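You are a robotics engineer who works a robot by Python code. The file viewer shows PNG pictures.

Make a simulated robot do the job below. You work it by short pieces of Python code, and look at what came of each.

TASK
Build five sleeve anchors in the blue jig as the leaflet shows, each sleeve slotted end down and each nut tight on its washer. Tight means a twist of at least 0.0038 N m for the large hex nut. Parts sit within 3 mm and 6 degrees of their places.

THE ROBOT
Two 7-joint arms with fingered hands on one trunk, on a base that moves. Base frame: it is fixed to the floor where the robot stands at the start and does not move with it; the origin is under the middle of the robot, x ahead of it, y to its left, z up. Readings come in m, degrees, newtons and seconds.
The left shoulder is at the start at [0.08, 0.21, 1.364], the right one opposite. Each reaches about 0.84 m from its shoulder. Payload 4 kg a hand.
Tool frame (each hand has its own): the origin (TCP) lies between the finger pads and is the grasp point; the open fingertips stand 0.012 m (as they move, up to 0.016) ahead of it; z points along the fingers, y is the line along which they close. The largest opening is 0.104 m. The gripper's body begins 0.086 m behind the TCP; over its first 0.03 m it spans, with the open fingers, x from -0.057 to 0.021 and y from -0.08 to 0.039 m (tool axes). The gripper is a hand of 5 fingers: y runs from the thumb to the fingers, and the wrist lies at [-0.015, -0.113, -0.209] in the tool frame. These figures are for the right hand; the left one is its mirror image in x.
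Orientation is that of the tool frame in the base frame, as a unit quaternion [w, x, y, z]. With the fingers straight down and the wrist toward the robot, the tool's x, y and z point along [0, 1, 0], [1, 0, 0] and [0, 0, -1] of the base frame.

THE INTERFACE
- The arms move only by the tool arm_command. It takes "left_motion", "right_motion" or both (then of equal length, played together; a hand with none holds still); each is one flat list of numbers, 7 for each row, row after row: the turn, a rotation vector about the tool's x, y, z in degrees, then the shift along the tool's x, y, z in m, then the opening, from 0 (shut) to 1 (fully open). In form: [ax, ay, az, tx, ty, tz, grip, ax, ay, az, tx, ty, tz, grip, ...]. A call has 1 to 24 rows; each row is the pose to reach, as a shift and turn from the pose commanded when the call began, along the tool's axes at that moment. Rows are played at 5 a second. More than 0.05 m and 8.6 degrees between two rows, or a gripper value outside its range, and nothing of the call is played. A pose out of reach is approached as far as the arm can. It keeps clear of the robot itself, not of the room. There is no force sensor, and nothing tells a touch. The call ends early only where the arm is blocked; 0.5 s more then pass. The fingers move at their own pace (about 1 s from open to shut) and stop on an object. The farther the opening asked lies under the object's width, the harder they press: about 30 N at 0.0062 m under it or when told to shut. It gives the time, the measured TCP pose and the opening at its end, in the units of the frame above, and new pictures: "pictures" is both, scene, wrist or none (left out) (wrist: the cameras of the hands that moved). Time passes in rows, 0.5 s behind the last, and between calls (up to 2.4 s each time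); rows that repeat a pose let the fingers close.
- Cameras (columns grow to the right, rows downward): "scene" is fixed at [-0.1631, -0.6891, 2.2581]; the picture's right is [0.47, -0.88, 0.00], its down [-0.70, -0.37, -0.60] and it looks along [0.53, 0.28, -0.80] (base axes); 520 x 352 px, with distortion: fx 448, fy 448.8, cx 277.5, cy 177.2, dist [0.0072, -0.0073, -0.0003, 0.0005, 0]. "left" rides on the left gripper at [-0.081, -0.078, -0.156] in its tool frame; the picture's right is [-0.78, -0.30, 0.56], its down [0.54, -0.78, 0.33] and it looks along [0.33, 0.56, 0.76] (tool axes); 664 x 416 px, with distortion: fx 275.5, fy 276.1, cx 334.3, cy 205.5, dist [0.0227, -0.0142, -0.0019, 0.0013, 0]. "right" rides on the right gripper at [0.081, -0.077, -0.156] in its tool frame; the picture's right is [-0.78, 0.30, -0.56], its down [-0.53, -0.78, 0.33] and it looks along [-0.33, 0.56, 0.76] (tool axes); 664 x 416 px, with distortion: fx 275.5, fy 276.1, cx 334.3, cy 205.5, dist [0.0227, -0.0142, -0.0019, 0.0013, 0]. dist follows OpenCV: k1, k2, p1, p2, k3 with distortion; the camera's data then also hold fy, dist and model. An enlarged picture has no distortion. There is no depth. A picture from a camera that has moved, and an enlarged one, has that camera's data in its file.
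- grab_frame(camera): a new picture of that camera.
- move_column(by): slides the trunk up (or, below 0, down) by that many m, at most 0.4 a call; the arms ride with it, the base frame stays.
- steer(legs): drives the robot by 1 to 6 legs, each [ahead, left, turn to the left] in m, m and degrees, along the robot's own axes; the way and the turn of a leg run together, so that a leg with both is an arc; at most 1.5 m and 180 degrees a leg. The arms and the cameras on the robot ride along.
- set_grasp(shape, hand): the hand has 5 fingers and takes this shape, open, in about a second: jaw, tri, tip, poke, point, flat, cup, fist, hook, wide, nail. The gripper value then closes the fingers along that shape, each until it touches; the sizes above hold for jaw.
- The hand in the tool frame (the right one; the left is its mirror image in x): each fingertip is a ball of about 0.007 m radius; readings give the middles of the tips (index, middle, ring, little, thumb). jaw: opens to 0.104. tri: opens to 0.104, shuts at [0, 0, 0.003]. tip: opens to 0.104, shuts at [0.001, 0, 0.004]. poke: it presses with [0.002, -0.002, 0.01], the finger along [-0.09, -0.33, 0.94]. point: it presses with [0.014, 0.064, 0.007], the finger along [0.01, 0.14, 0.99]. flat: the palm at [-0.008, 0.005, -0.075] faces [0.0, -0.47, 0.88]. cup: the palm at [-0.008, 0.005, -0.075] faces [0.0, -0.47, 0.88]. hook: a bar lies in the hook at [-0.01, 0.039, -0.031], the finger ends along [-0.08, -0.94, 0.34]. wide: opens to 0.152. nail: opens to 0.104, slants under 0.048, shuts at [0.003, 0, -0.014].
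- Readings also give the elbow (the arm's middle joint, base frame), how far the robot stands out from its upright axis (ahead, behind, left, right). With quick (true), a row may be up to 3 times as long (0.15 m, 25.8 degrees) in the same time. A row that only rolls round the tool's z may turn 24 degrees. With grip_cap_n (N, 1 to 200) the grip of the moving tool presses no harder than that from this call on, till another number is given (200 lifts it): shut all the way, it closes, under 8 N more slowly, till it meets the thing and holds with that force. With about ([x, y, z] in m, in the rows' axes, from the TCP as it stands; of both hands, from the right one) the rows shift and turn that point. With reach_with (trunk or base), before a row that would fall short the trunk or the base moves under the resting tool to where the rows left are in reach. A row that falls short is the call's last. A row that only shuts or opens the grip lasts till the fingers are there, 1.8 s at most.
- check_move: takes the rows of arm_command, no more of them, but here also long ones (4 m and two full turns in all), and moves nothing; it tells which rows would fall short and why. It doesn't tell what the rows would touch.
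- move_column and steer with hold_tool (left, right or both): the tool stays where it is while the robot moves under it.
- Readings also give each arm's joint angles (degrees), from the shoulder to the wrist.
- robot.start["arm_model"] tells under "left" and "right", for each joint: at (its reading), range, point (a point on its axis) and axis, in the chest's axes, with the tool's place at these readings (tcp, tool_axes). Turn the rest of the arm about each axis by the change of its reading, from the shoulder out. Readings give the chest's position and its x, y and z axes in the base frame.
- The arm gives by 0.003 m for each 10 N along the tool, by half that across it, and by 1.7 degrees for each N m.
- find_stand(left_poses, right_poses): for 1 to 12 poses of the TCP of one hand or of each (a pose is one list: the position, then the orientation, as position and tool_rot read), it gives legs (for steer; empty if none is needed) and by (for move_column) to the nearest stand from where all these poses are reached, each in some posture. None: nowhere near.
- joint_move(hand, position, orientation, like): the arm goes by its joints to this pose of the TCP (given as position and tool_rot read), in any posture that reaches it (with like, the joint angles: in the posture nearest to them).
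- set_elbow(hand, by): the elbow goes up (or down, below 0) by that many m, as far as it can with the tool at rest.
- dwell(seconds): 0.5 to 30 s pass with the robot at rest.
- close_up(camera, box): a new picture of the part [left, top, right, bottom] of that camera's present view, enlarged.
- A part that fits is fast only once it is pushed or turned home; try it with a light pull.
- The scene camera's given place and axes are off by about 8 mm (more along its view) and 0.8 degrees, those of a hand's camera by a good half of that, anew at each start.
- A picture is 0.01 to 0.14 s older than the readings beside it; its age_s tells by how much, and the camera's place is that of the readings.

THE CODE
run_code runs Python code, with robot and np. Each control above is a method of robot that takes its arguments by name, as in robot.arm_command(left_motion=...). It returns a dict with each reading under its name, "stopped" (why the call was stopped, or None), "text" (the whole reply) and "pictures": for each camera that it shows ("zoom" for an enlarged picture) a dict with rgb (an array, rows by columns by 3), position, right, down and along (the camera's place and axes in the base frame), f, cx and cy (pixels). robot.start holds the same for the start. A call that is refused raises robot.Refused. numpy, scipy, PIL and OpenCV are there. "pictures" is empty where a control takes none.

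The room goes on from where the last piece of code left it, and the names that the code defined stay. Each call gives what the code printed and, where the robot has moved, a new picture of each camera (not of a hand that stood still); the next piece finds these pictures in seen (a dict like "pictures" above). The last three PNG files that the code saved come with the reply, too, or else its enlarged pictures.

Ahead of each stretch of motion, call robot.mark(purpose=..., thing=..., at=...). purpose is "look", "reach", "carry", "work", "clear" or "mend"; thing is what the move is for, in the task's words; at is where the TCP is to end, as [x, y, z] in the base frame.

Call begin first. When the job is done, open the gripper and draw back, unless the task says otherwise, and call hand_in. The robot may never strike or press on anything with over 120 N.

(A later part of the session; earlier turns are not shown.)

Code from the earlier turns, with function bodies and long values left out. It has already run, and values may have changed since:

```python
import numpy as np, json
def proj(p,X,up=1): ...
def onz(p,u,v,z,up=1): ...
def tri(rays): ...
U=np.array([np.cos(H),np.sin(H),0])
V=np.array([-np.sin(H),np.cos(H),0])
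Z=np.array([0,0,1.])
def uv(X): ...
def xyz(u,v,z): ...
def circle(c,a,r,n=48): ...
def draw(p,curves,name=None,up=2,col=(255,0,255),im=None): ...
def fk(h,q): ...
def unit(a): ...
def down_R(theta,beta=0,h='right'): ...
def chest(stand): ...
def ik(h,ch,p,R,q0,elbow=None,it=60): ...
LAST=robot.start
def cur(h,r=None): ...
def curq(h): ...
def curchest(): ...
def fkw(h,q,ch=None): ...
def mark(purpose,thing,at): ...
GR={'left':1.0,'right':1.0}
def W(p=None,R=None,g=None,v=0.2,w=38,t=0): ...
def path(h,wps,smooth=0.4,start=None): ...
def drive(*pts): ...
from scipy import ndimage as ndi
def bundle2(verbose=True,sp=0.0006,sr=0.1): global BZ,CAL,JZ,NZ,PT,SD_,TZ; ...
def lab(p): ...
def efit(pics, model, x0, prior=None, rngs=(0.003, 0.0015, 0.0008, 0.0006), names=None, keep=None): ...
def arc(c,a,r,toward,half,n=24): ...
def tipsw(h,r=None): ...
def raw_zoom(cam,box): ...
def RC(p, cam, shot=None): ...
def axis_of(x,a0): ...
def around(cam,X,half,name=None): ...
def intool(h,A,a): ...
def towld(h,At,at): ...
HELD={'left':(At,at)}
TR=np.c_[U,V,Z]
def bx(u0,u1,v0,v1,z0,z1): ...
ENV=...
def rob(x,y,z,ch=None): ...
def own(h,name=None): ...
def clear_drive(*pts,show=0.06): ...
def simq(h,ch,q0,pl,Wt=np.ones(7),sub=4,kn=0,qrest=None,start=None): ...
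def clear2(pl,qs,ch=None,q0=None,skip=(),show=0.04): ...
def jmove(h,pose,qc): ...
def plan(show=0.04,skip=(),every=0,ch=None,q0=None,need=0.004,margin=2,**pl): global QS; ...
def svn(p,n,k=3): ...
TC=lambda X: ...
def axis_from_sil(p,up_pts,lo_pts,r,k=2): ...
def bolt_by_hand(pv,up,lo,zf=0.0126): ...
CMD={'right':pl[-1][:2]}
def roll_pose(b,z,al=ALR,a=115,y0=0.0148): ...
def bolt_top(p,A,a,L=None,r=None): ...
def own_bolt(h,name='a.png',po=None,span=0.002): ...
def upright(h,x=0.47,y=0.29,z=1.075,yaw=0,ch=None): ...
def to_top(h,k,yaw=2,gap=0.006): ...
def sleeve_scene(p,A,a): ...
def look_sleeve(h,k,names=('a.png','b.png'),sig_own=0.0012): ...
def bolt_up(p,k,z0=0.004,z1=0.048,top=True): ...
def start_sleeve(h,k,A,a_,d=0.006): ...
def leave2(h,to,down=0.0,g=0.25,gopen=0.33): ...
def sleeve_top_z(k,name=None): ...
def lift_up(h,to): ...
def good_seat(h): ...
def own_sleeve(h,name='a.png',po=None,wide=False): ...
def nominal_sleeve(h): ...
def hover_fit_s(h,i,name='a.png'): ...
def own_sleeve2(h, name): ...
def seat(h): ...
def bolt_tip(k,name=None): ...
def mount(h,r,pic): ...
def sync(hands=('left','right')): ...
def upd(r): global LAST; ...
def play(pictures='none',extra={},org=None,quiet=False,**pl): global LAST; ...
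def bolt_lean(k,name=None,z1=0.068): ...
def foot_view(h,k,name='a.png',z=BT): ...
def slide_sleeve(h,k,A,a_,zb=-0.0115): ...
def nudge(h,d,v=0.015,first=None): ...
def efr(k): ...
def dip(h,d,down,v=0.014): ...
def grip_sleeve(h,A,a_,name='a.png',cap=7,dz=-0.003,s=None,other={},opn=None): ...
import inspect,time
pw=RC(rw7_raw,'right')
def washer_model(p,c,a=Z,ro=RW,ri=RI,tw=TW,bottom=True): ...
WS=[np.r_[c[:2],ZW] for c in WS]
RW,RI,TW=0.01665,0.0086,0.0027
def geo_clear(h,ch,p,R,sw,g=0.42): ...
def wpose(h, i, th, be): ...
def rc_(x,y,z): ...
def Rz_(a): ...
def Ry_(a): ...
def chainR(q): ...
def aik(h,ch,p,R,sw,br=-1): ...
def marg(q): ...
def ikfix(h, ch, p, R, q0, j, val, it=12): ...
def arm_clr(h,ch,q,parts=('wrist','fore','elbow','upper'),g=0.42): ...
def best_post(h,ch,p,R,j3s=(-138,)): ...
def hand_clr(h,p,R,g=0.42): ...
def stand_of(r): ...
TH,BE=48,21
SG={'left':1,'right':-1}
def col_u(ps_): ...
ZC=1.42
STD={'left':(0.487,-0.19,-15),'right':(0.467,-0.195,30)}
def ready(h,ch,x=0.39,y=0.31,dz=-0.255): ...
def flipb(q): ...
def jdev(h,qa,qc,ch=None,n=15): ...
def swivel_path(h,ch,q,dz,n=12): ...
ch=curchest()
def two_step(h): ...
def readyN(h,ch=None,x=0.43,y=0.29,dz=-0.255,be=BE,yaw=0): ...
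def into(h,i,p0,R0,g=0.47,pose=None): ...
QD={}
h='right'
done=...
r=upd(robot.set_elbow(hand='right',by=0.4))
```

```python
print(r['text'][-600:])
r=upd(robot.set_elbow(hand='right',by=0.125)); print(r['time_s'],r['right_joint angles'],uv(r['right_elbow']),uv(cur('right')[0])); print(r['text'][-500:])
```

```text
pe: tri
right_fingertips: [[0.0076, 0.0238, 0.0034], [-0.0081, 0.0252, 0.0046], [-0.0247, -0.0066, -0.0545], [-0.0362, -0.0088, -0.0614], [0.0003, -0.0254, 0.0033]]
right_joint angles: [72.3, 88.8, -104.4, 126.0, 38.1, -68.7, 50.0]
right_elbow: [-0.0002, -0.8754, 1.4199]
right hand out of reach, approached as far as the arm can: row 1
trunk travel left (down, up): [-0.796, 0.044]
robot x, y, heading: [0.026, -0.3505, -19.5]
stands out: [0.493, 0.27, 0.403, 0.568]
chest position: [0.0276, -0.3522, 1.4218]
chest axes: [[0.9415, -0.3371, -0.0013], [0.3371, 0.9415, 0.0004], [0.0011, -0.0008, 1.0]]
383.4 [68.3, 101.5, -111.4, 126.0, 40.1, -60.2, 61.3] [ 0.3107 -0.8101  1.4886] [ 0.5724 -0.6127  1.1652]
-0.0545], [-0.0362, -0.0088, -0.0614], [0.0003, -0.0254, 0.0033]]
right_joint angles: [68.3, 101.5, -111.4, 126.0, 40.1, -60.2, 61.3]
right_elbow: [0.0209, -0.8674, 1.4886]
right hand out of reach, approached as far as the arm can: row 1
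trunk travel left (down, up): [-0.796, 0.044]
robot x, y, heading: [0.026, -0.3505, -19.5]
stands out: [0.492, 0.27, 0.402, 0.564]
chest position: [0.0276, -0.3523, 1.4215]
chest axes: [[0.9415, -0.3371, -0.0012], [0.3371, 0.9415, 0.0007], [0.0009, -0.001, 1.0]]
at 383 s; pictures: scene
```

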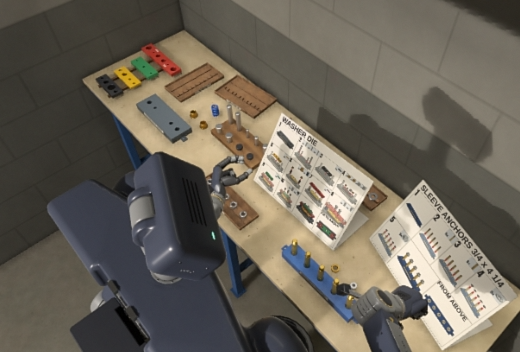

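```python
h='left'; ch=curchest()
pose=readyN(h,yaw=-10); q,E,d=aik(h,ch,*pose,6); q,e,_=ik(h,ch,*pose,q,E); print(np.degrees(q).round(0),np.round(jdev(h,curq(h),q)[:3],3))
QJ=[curq(h)+(q-curq(h))*t for t in np.linspace(0,1,12)]
if clear2({h:[(*fkw(h,x),0.33) for x in QJ]},{h:QJ},show=0.1)>0.04:
    mark('reach','washer',pose[0]); r=jmove(h,pose,q)
    r=upd(robot.set_elbow(hand=h,by=0.4)); print(r['time_s'],r[h+'_joint angles'],uv(r[h+'_elbow']),uv(cur(h)[0]))
    for h in ('right','left'):
        r=upd(robot.set_grasp(shape='tip',hand=h)); GR[h]=1.0; print(r[h+'_fingertips'],r[h+'_grip_width'],r['time_s'])
```

```text
[ 30.  15. -23. 125.  -0. -98. -23.] [0.178 0.003 0.436]
clearance: []
left [ 0.5762 -0.0325  1.1666] [27.0, 14.8, -18.9, 125.9, -1.1, -98.5, -24.5] 386.7
390.0 [70.6, 96.0, -106.9, 126.1, 40.6, -64.7, 55.2] [0.304  0.1723 1.4535] [ 0.5752 -0.0326  1.1678]
[[0.002, 0.0582, 0.0035], [-0.0086, -0.0041, -0.0439], [-0.0247, -0.0066, -0.0545], [-0.0362, -0.0088, -0.0614], [-0.0002, -0.0584, 0.0024]] 0.103 390.9
[[0.0001, 0.0581, 0.0023], [0.0088, -0.0048, -0.0428], [0.0247, -0.007, -0.0553], [0.0364, -0.0081, -0.0627], [0.0002, -0.0589, 0.0014]] 0.0974 391.8
at 392 s; pictures: scene, right, left
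```

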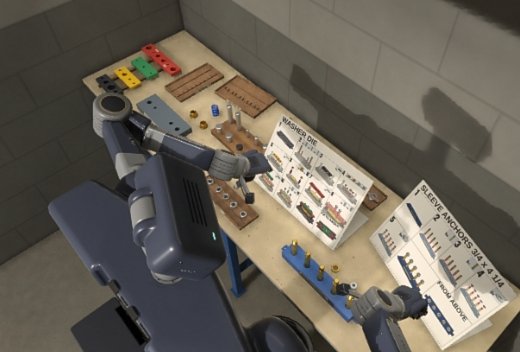

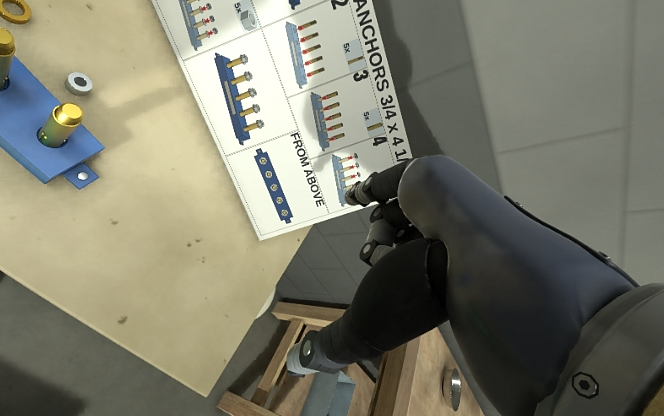

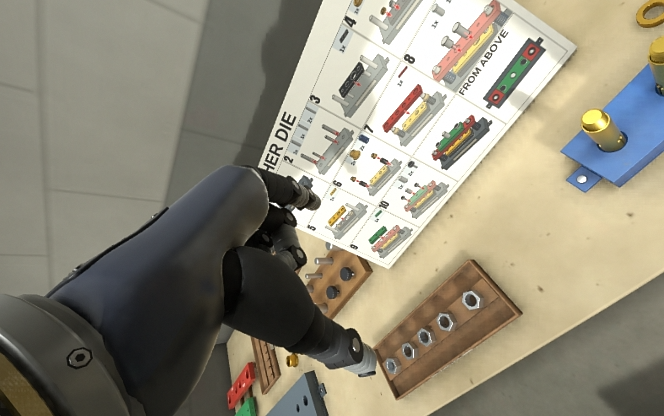

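```python
ln3_raw=raw_zoom('left',[365,250,530,405]); ln3_jig=raw_zoom('left',[555,80,664,200]); sn3_raw=around('scene',[xyz(0.568,0.25,0.88),xyz(0.568,0.03,0.88)],0.03)
svn(RC(ln3_raw,'left'),'a.png',2)
c=clear_drive(STD['right'],show=0.07)
if c>0.015:
    mark('reach','washer',fkw('right',curq('right'),chest((*STD['right'],ZC)))[0]); r=drive(STD['right']); print(uv(cur('right')[0]),uv(cur('left')[0]),r['time_s'])
```

```text
drive clearance: [('right hand wall', 35), ('right hand card1', 58), ('base leg 0', 60)]
stand (array([ 0.4688, -0.194 ,  1.4174]), np.float64(29.678325676421302), [0.3733, -0.3384, 10.0])
[ 0.9836 -0.2345  1.1649] [0.6987 0.2703 1.1672] 398.4
at 399 s; pictures: scene, right, left, a.png
```

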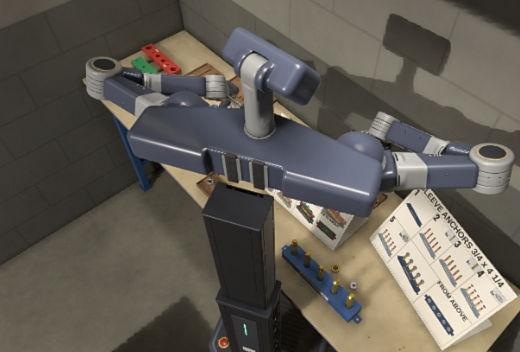

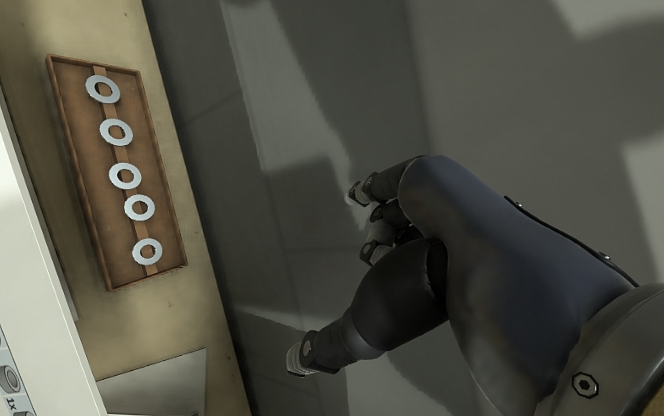

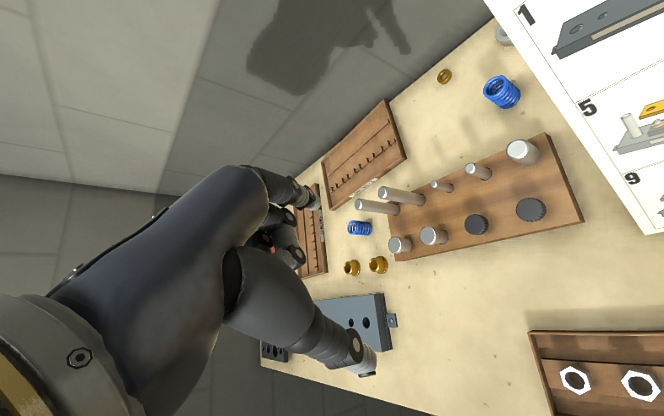

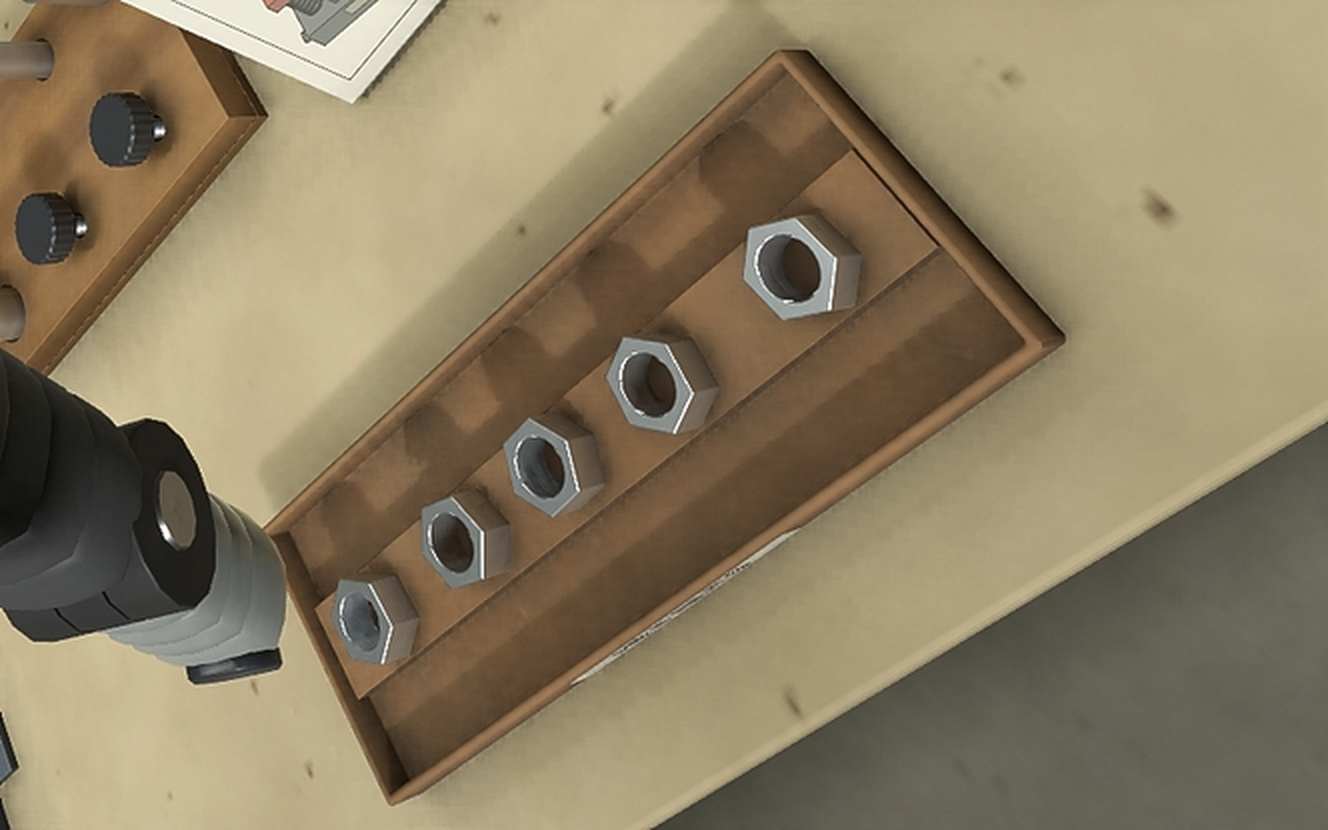

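```python
rw8_raw=raw_zoom('right',[40,50,200,295]); pw8=RC(rw8_raw,'right')
rw8b=[RC(around('right',[WS[i]],0.03),'right') for i in range(5)]
def washer_model(p,c,a=Z,ro=None,ri=None,tw=None):
    ro=ro or RW; ri=ri or RI; tw=tw or TW; to=p['position']-c
    return [arc(c,a,ro,-to,90,28),arc(c,a,ri,to,85,18),arc(c-tw*a,a,ri,-to,70,14),arc(c-tw*a,a,ro,to,75,22)]
def coarse(p,f,rng=0.006,st=0.0005,e=None):
    L=lab(p); G=ndi.gaussian_filter(np.sqrt(np.sqrt(sum(ndi.sobel(L[...,c],0)**2+ndi.sobel(L[...,c],1)**2 for c in range(3)))),2.0); X=np.vstack(f); e=e or (U,V); best=(-1,None)
    for a in np.arange(-rng,rng+1e-6,st):
        for b in np.arange(-rng,rng+1e-6,st):
            d=a*e[0]+b*e[1]; q=proj(p,X+d); s=ndi.map_coordinates(G,[q[:,1],q[:,0]],order=1).mean()
            if s>best[0]: best=(s,d)
    return best[1]
W8=[]
for i in range(5):
    p=rw8b[i]; c0=WS[i]+coarse(p,washer_model(p,WS[i]))
    y,info,sd=efit([p],lambda y,p,k:washer_model(p,c0+np.r_[y,0]),np.zeros(2),rngs=(0.0008,0.0005,0.0004)); c=c0+np.r_[y,0]
    y3,info3,sd=efit([p],lambda y,p,k:washer_model(p,c+y),np.zeros(3),rngs=(0.0005,0.0004),names=['a.png' if i==4 else None])
    old=np.r_[WS[i][:2],0.881]
    X,e=tri([(p['position'],unit(c-p['position'])),(pw['position'],unit(old-pw['position']))])
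    W8.append(c); print(i,'on plane',uv(c).round(4),info,'by size',uv(c+y3).round(4),info3,'tri',uv(X).round(4),e)
print(uv(pw8['position']))
h='right'; p0,R0=cur(h); pl=path(h,into(h,4,p0,R0)); plan(right=pl,every=3)
```

```text
0 on plane [ 0.9828 -0.0141  0.88  ] ['72/82'] by size [ 0.983  -0.0138  0.8793] ['70/82'] tri [ 0.9819 -0.0156  0.8838] [0.5, 0.5]
1 on plane [ 0.9838 -0.0656  0.88  ] ['67/82'] by size [ 0.984  -0.0654  0.8794] ['68/82'] tri [ 0.9831 -0.0666  0.8838] [0.6, 0.6]
2 on plane [ 0.9797 -0.1194  0.88  ] ['66/82'] by size [ 0.9801 -0.1192  0.8788] ['68/82'] tri [ 0.9792 -0.1199  0.8838] [0.7, 0.7]
3 on plane [ 0.985  -0.1604  0.88  ] ['59/82'] by size [ 0.9856 -0.1603  0.8783] ['69/82'] tri [ 0.9844 -0.1606  0.8839] [0.8, 0.8]
4 on plane [ 0.9799 -0.2164  0.88  ] ['63/82'] by size [ 0.9805 -0.2166  0.8782] ['67/82'] tri [ 0.9794 -0.2161  0.884 ] [0.8, 0.8]
[ 0.8417 -0.1795  1.2815]
right 23 rows; end q [  26.   53. -107.   54.   42.  -92.  118.] miss 0.0 limit margin 1.0 (j6 row 11) max step 8.0
[[  69.   95. -108.  126.   40.  -66.   58.]
 [  58.   88. -109.  120.   38.  -86.   77.]
 [  48.   80. -108.  108.   41. -102.   93.]
 [  41.   72. -103.   94.   45. -111.  107.]
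 [  36.   66. -102.   80.   48. -112.  118.]
 [  32.   59. -106.   68.   44. -102.  118.]
 [  29.   55. -107.   59.   42.  -96.  118.]
 [  27.   53. -107.   54.   42.  -93.  118.]]
clearance: [('right hand table', 8, 22), ('right fore card1', 17, 22), ('right wrist card1', 25, 16), ('right hand wall', 28, 22)]
23 rows: every row is in reach
NOT OK
at 403 s; pictures: scene, a.png
```

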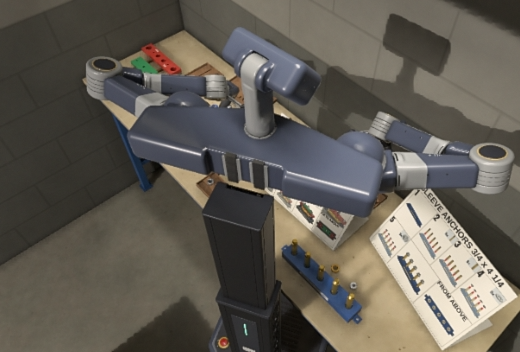

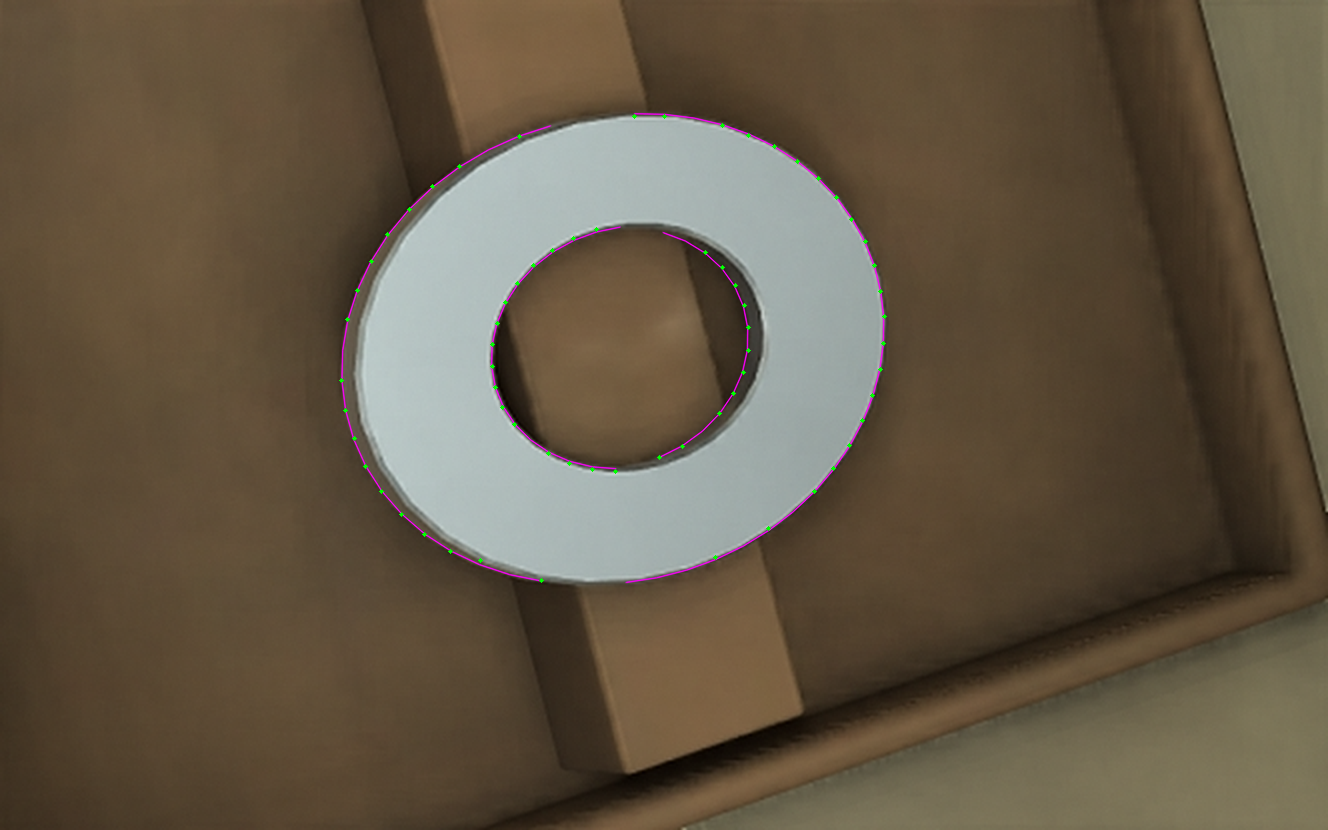

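```python
WS=[np.r_[c[:2],0.880] for c in W8]
def entry(h,i,dz=0.19,j3=-135):
    ch=curchest(); p,R=wpose(h,i,SG[h]*TH,BE); b=best_post(h,ch,p,R,(j3,)); q,_=ikfix(h,ch,p,R,np.radians(b[1]),2,np.radians(j3))
    Q=simq(h,ch,q,path(h,[W(p+dz*Z)],start=(p,R,0.5))); print(b,np.degrees(Q[-1]).round(0)); return (p+dz*Z,R),Q[-1]
def jclear(h,q,n=14,show=0.06):
    QJ=[curq(h)+(q-curq(h))*t for t in np.linspace(0,1,n)]; print('dev',np.round(jdev(h,curq(h),q)[:3],3),'min z',min(fkw(h,x)[0][2] for x in QJ).round(3))
    return clear2({h:[(*fkw(h,x),GR[h]) for x in QJ]},{h:QJ},show=show)
pose,qe=entry('right',4); jclear('right',qe)
```

```text
(np.float64(0.03348303016788203), [15, 67, -135, 53, 75, -79, 126], ('fore', 'card1')) [  26.   94. -126.   83.   84.  -94.  128.]
dev [0.014 0.    0.105] min z 1.072
clearance: [('right hand wall', 20, 5), ('right hand card1', 44, 6)]
at 403 s; pictures: none, as the robot has not moved
```

```python
mark('reach','washer',wpose('right',4,-TH,BE)[0])
r=jmove('right',pose,qe); CMD['right']=pose
def fit_washer(h,c0,name=None,free=True,rng=0.005,ref=None):
    p=RC(around(h,[c0],0.032),h); c0=c0+coarse(p,washer_model(p,c0),rng)
    y,info,sd=efit([p],lambda y,p,k:washer_model(p,c0+np.r_[y,0]),np.zeros(2),rngs=(0.0008,0.0005,0.0004)); c=c0+np.r_[y,0]
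    y3,info3,sd=efit([p],lambda y,p,k:washer_model(p,c+y),np.zeros(3),rngs=(0.0005,0.0003),names=[name])
    print('on plane',uv(c).round(4),info,'by size',uv(c+y3).round(4),info3,'dist',np.linalg.norm(c-p['position']).round(3)); return c,c+y3,p
c,c3,p9=fit_washer('right',WS[4],'a.png')
print(uv(tri([(p9['position'],unit(c3-p9['position'])),(rw8b[4]['position'],unit(W8[4]-rw8b[4]['position']))])[0]))
p0,R0=cur('right'); pg,Rg=wpose('right',4,-TH,BE)
pl=path('right',[W(pg+0.1*Z,Rg,0.47,v=0.15),W(pg+0.03*Z,v=0.1)]); plan(right=pl)
```

```text
right [ 0.981  -0.2136  1.0715] [27.4, 90.7, -122.6, 83.4, 80.0, -97.0, 128.2] 405.6
on plane [ 0.9824 -0.2169  0.88  ] ['61/82'] by size [ 0.9822 -0.2175  0.8789] ['65/82'] dist 0.345
[ 0.9815 -0.2173  0.8774]
right 9 rows; end q [  19.   69. -131.   59.   71.  -83.  127.] miss 0.0 limit margin 16.0 (j3 row 8) max step 4.0
clearance: [('right wrist card1', 23, 6), ('right hand wall', 29, 0), ('right hand table', 38, 8)]
9 rows: every row is in reach
at 407 s; pictures: scene, right, a.png
```

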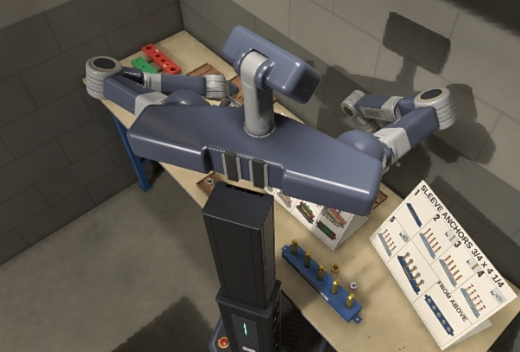

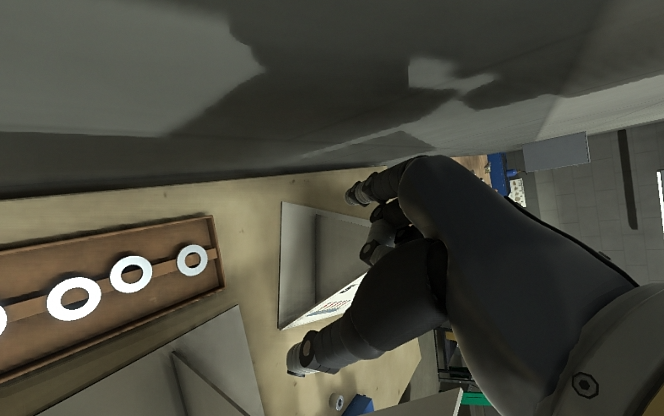

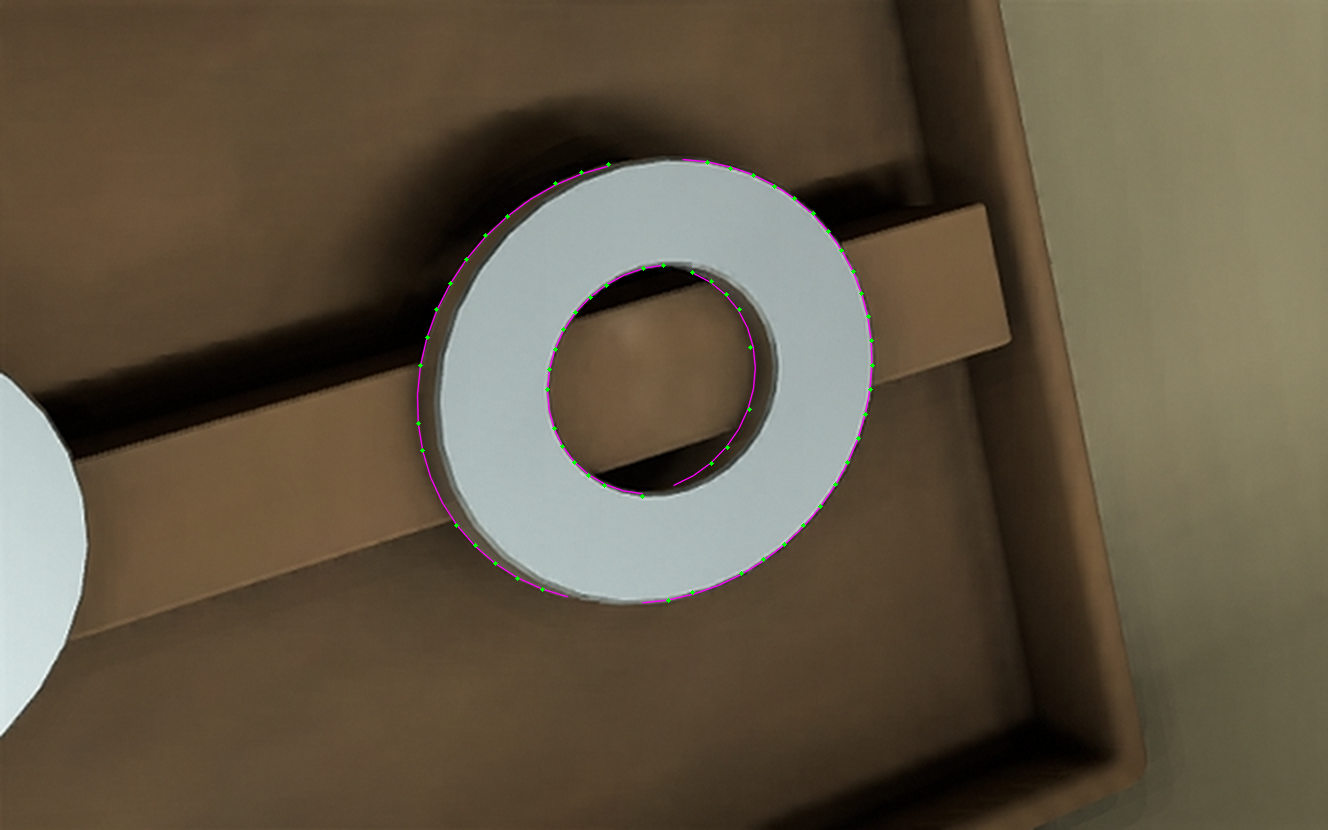

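```python
pf=RC(robot.grab_frame(camera='right')['pictures']['right'],'right')
print([uv(onz(pf,*px,TZ)).round(3) for px in ((5,198),(200,181),(340,170))])
WS[4]=np.r_[c3[:2],0.879]
pg,Rg=wpose('right',4,-TH,BE)
pl=path('right',[W(pg+0.1*Z+0.003*U,Rg,0.5,v=0.15),W(pg+0.025*Z,g=0.45,v=0.1)])
if plan(right=pl):
    r=play(right=pl); print(r['right_fingertips'])
    c,c3,p10=fit_washer('right',WS[4],'a.png')
    print(uv(tri([(p9['position'],unit(WS[4]-p9['position'])),(p10['position'],unit(c3-p10['position']))])[0]))
    po=own('right'); T=tipsw('right'); draw(po,[circle(T[j],po['along'],0.007) for j in (0,4)]+washer_model(po,c3),'b.png')
```

```text
[array([ 1.07 , -0.099,  0.861]), array([ 1.07 , -0.255,  0.861]), array([ 1.067, -0.566,  0.861])]
right 9 rows; end q [  19.   68. -131.   58.   71.  -82.  127.] miss 0.0 limit margin 16.0 (j3 row 8) max step 4.0
clearance: [('right hand wall', 24, 4), ('right wrist card1', 26, 6), ('right hand table', 32, 8)]
9 rows: every row is in reach
right at [ 0.9841 -0.2189  0.9059] off mm [ 1.  -2.3  0. ] raw off [-0.6 -1.1 -0.9] deg 0.09 w 0.0463 q [21.1, 67.2, -128.0, 59.0, 67.4, -84.8, 126.2] elbow [ 0.92  -0.311  1.313]
[[-0.0003, 0.03, 0.004], [-0.0088, -0.0036, -0.0473], [-0.0247, -0.0066, -0.0545], [-0.037, -0.0079, -0.0613], [-0.0005, -0.0309, 0.0029]]
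on plane [ 0.9814 -0.2212  0.879 ] ['42/82'] by size [ 0.9826 -0.2185  0.8819] ['70/82'] dist 0.212
[ 0.9836 -0.2144  0.8858]
at 414 s; pictures: scene, right, a.png, b.png
```

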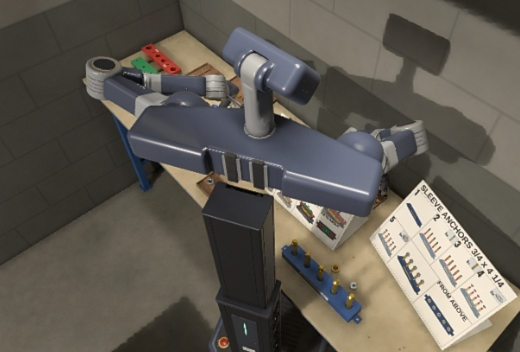

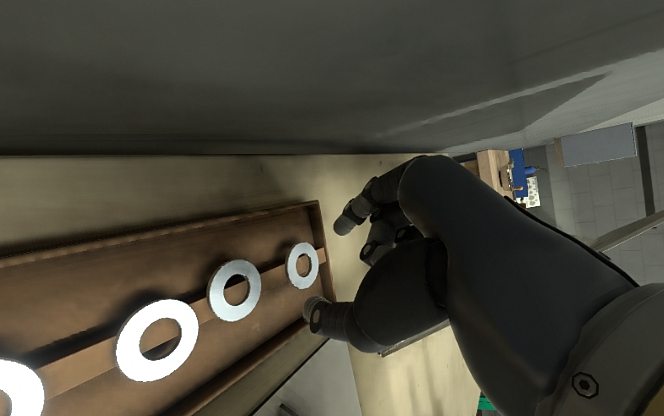

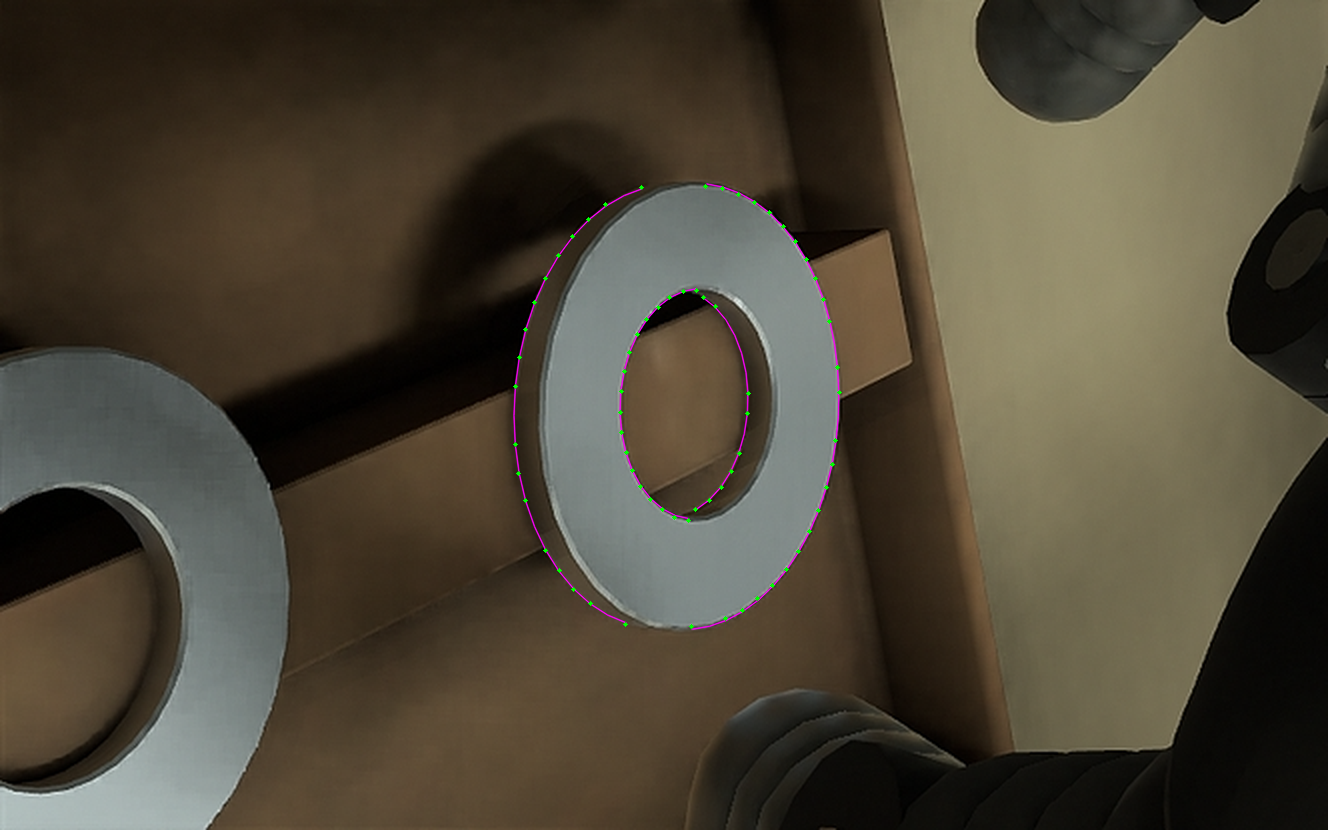

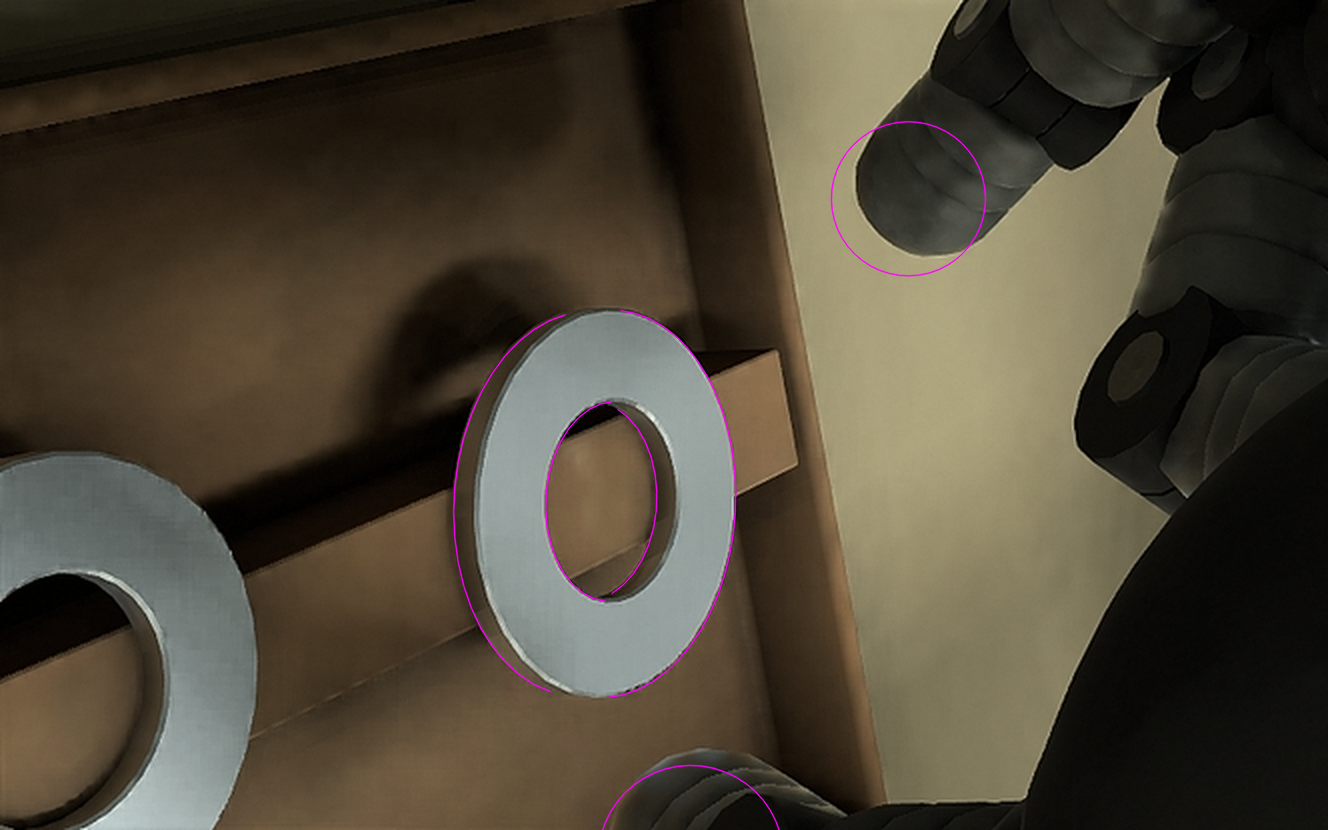

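```python
ENV['wall']=bx(1.070,1.3,-2,2,0,2.5); E_=[ENV[k] for k in ('card1','card2','wall')]
RW=0.0166
def pinch_pt(h,r=None):
    T=np.array((r or LAST)[h+'_fingertips']); return 0.5*(T[0]+T[4])
PP={'right':np.array([-0.0004,0.0002,0.0035]),'left':np.array([0.0002,0.0,0.003])}
def grasp_err(h,c,deep=0.0008):
    p,R=cur(h); d=c-(0.5*TW+deep)*Z-(p+R@PP[h]); y=unit(R[:,1]*[1,1,0]); e=np.cross(y,Z); e*=np.sign(e@R[:,0])
    print('to go: side %.1f along %.1f up %.1f mm'%(d@e*1000,d@y*1000,d[2]*1000)); return d
c,c3,p10=fit_washer('right',c3,None,rng=0.001)
d=grasp_err('right',c3)
p,R=CMD['right']; dh=d*[1,1,0]
pl=path('right',[W(p+dh+0.3*d[2]*Z,v=0.04),W(p+d,v=0.03)],start=(p,R,GR['right']))
if plan(right=pl):
    r=play(right=pl,org=CMD); print(r['right_fingertips'])
    c,c3b,p11=fit_washer('right',c3,None,rng=0.003); grasp_err('right',c3b)
    po=own('right'); T=tipsw('right'); draw(po,[circle(T[j],po['along'],0.007) for j in (0,4)]+[T[[0,4]]]+washer_model(po,c3b)+[c3b-0.5*TW*Z],'b.png')
```

```text
on plane [ 0.9826 -0.2184  0.8819] ['69/82'] by size [ 0.9827 -0.2183  0.8821] ['69/82'] dist 0.208
to go: side 1.0 along -1.6 up -22.9 mm
right 6 rows; end q [  19.   64. -128.   53.   67.  -83.  125.] miss 0.0 limit margin 19.0 (j3 row 5) max step 1.0
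clearance: [('right hand table', 9, 5), ('right hand wall', 19, 0), ('right wrist card1', 29, 0), ('right fore card1', 34, 5)]
6 rows: every row is in reach
right at [ 0.9837 -0.2158  0.8827] off mm [ 0.9 -1.1 -0.3] raw off [ 1.2 -1.   1.1] deg 0.22 w 0.0463 q [20.1, 62.1, -124.7, 53.4, 63.0, -84.4, 124.2] elbow [ 0.91  -0.307  1.29 ]
[[-0.0003, 0.03, 0.004], [-0.0088, -0.0036, -0.0473], [-0.0247, -0.0066, -0.0545], [-0.037, -0.0079, -0.0613], [-0.0005, -0.0309, 0.0029]]
on plane [ 0.9826 -0.2168  0.8821] ['62/82'] by size [ 0.9825 -0.2172  0.8818] ['67/82'] dist 0.193
to go: side -0.1 along 0.0 up 0.0 mm
at 419 s; pictures: scene, right, b.png
```

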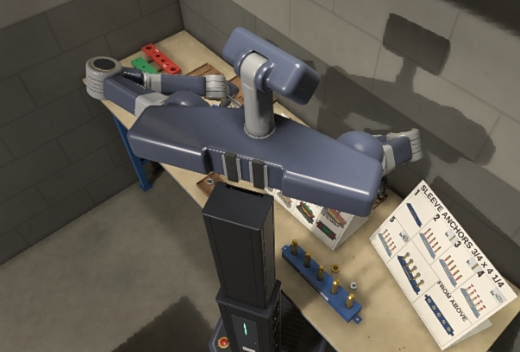

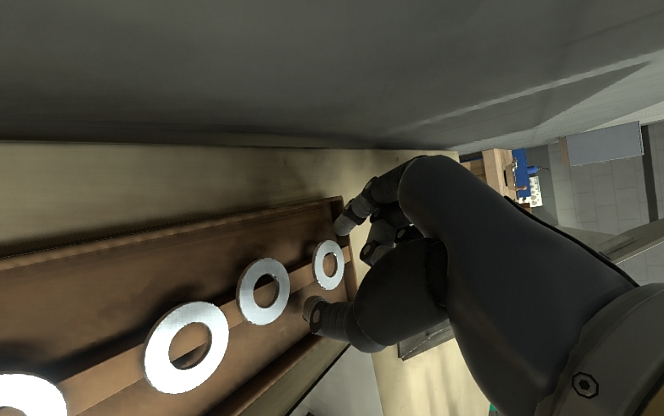

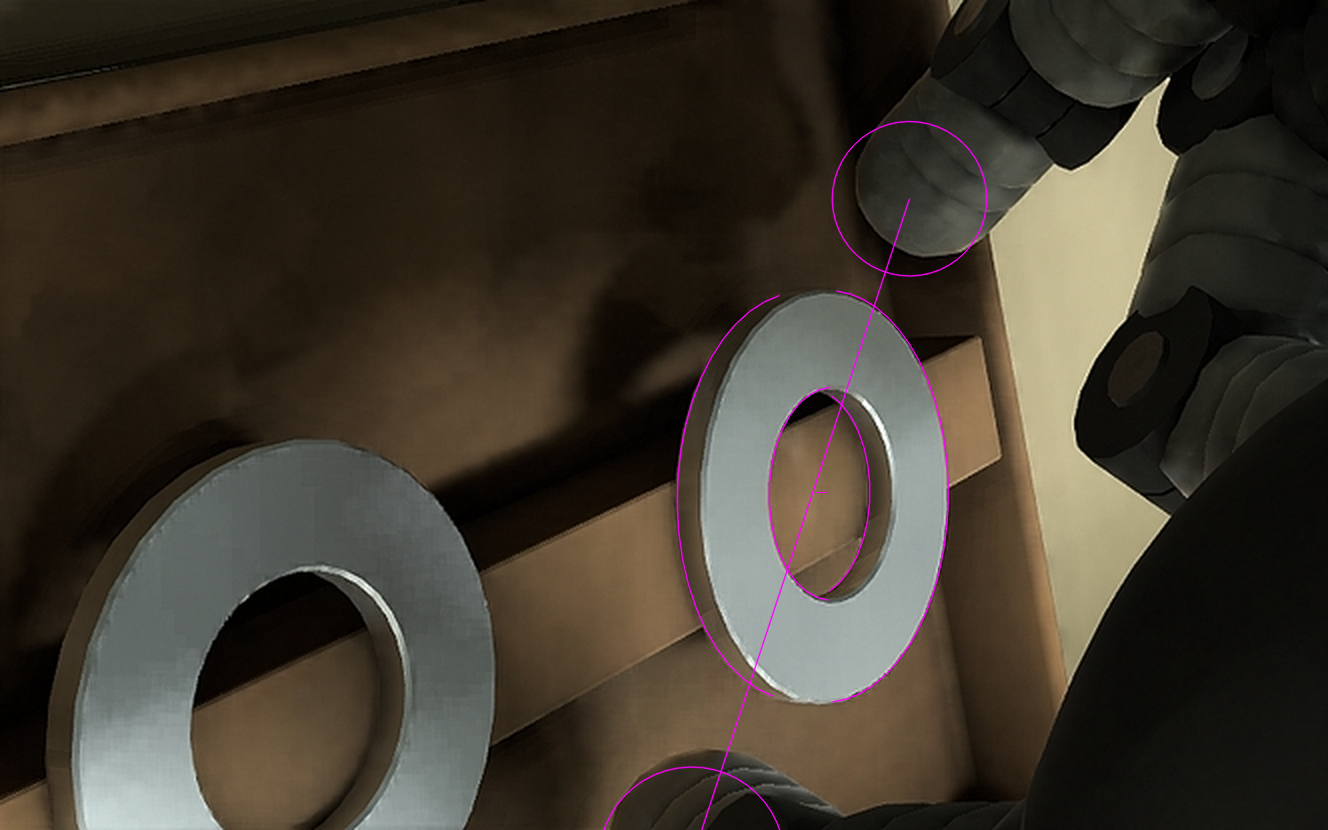

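```python
def shut(h,cap=5,n=2):
    p,R=CMD[h]; return play(**{h:[(p,R,0.0)]*n},org=CMD,extra=dict(grip_cap_n=cap))
def held_washer(h,c0=None,a0=None,name='a.png'):
    p_,R_=cur(h); po=own(h); T=tipsw(h)
    if c0 is None: c0,a0=towld(h,*HELD[h])
    c0=c0+coarse(po,washer_model(po,c0,a0),0.003,0.0003,(po['right'],po['down']))
    keep=lambda p,e,n,k: ~near_tips(p,e,T)
    x,info,sd=efit([po],lambda x,p,k:washer_model(p,c0+x[:3],axis_of(x[3:]*20,a0)),np.zeros(5),prior=lambda x:x/0.006,rngs=(0.0012,0.0008,0.0005,0.0003),names=[name],keep=keep)
    c=c0+x[:3]; a=axis_of(x[3:]*20,a0); HELD[h]=intool(h,c,a); m=c-0.5*TW*a
    print(h,'washer',info,'centre in tool',(HELD[h][0]*1000).round(1),'tilt u,v',np.degrees(uv(a)[:2]).round(1),'tips: height',[round((T[j]-m)@a*1000,1) for j in (0,4)],'radius',[round(np.linalg.norm(np.cross(T[j]-m,a))*1000,1) for j in (0,4)],'off line',round(np.cross(unit(T[0]-T[4]),a)@(m-T[4])*1000,1))
    return c,a
def near_tips(p,e,T):
    q=proj(p,T[[0,4]]); r=0.0085*p['f']/((T[0]-p['position'])@p['along']); return (np.linalg.norm(e[:,None]-q[None],axis=2)<r).any(1)
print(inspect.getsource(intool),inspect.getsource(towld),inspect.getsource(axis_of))
r=shut('right'); print(r['right_fingertips'],r['time_s'])
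c,a=held_washer('right',c3b,Z)
```

```text
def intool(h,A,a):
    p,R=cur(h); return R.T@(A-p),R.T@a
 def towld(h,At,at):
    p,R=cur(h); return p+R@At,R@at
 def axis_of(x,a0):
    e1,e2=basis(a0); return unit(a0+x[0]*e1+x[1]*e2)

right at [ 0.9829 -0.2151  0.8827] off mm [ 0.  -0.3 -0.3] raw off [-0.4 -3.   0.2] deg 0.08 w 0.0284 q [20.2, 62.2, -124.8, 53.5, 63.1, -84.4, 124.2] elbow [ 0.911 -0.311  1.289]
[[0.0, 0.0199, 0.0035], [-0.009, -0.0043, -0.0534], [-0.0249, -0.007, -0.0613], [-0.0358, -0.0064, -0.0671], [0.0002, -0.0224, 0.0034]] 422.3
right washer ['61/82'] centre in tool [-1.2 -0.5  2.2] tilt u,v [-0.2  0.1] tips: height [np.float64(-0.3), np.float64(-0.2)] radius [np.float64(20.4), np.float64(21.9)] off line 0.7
at 423 s; pictures: scene, right, a.png
```

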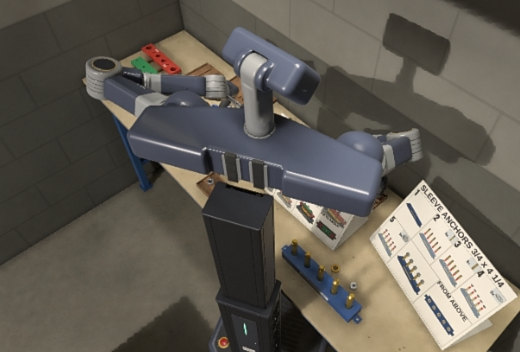

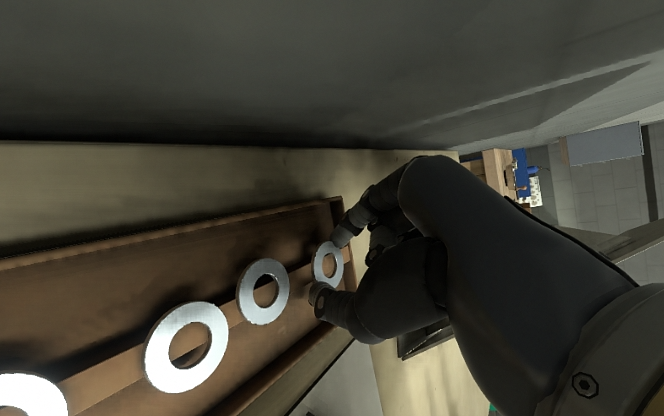

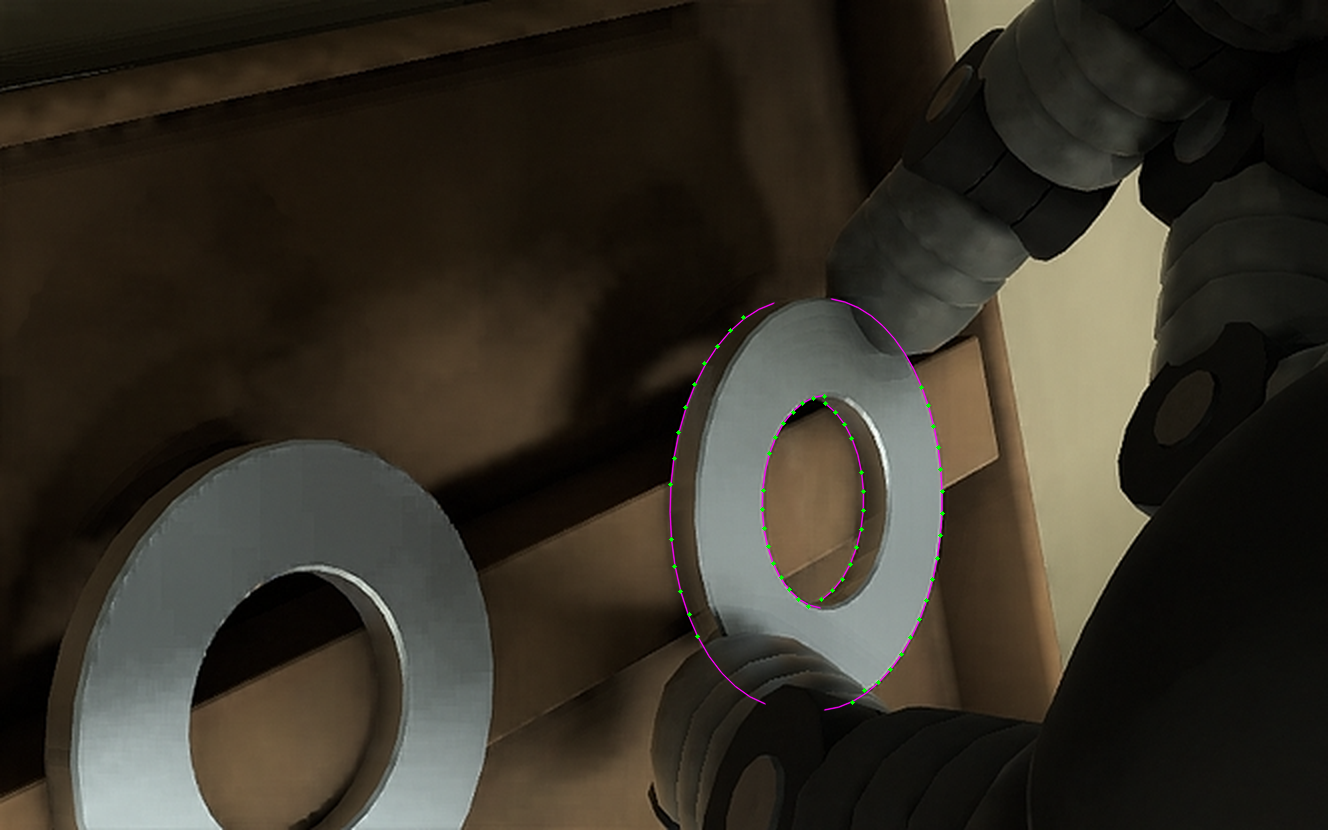

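```python
p,R=CMD['right']
pl=path('right',[W(p+0.008*Z,v=0.03),W(p+0.03*Z,v=0.06)],start=(p,R,0.0))
mark('carry','washer',pl[-1][0]); r=play(right=pl,org=CMD); print(r['right_fingertips'],r['time_s'])
c,a=held_washer('right')
```

```text
right at [ 0.9842 -0.2175  0.9123] off mm [ 1.4 -2.7 -0.7] raw off [-0.3 -2.  -0.2] deg 0.15 w 0.0001 q [23.0, 65.9, -123.7, 60.3, 63.1, -88.1, 125.3] elbow [ 0.916 -0.324  1.307]
[[0.001, 0.0082, 0.0052], [-0.0077, -0.0048, -0.0483], [-0.0253, -0.0067, -0.0557], [-0.0361, -0.0079, -0.0617], [0.0, -0.0077, 0.0035]] 424.6
right washer ['10/82'] centre in tool [ 0.1 -0.2  3.3] tilt u,v [-3.8 -1.5] tips: height [np.float64(-1.0), np.float64(1.4)] radius [np.float64(8.4), np.float64(7.5)] off line -0.1
at 425 s; pictures: scene, right, a.png
```

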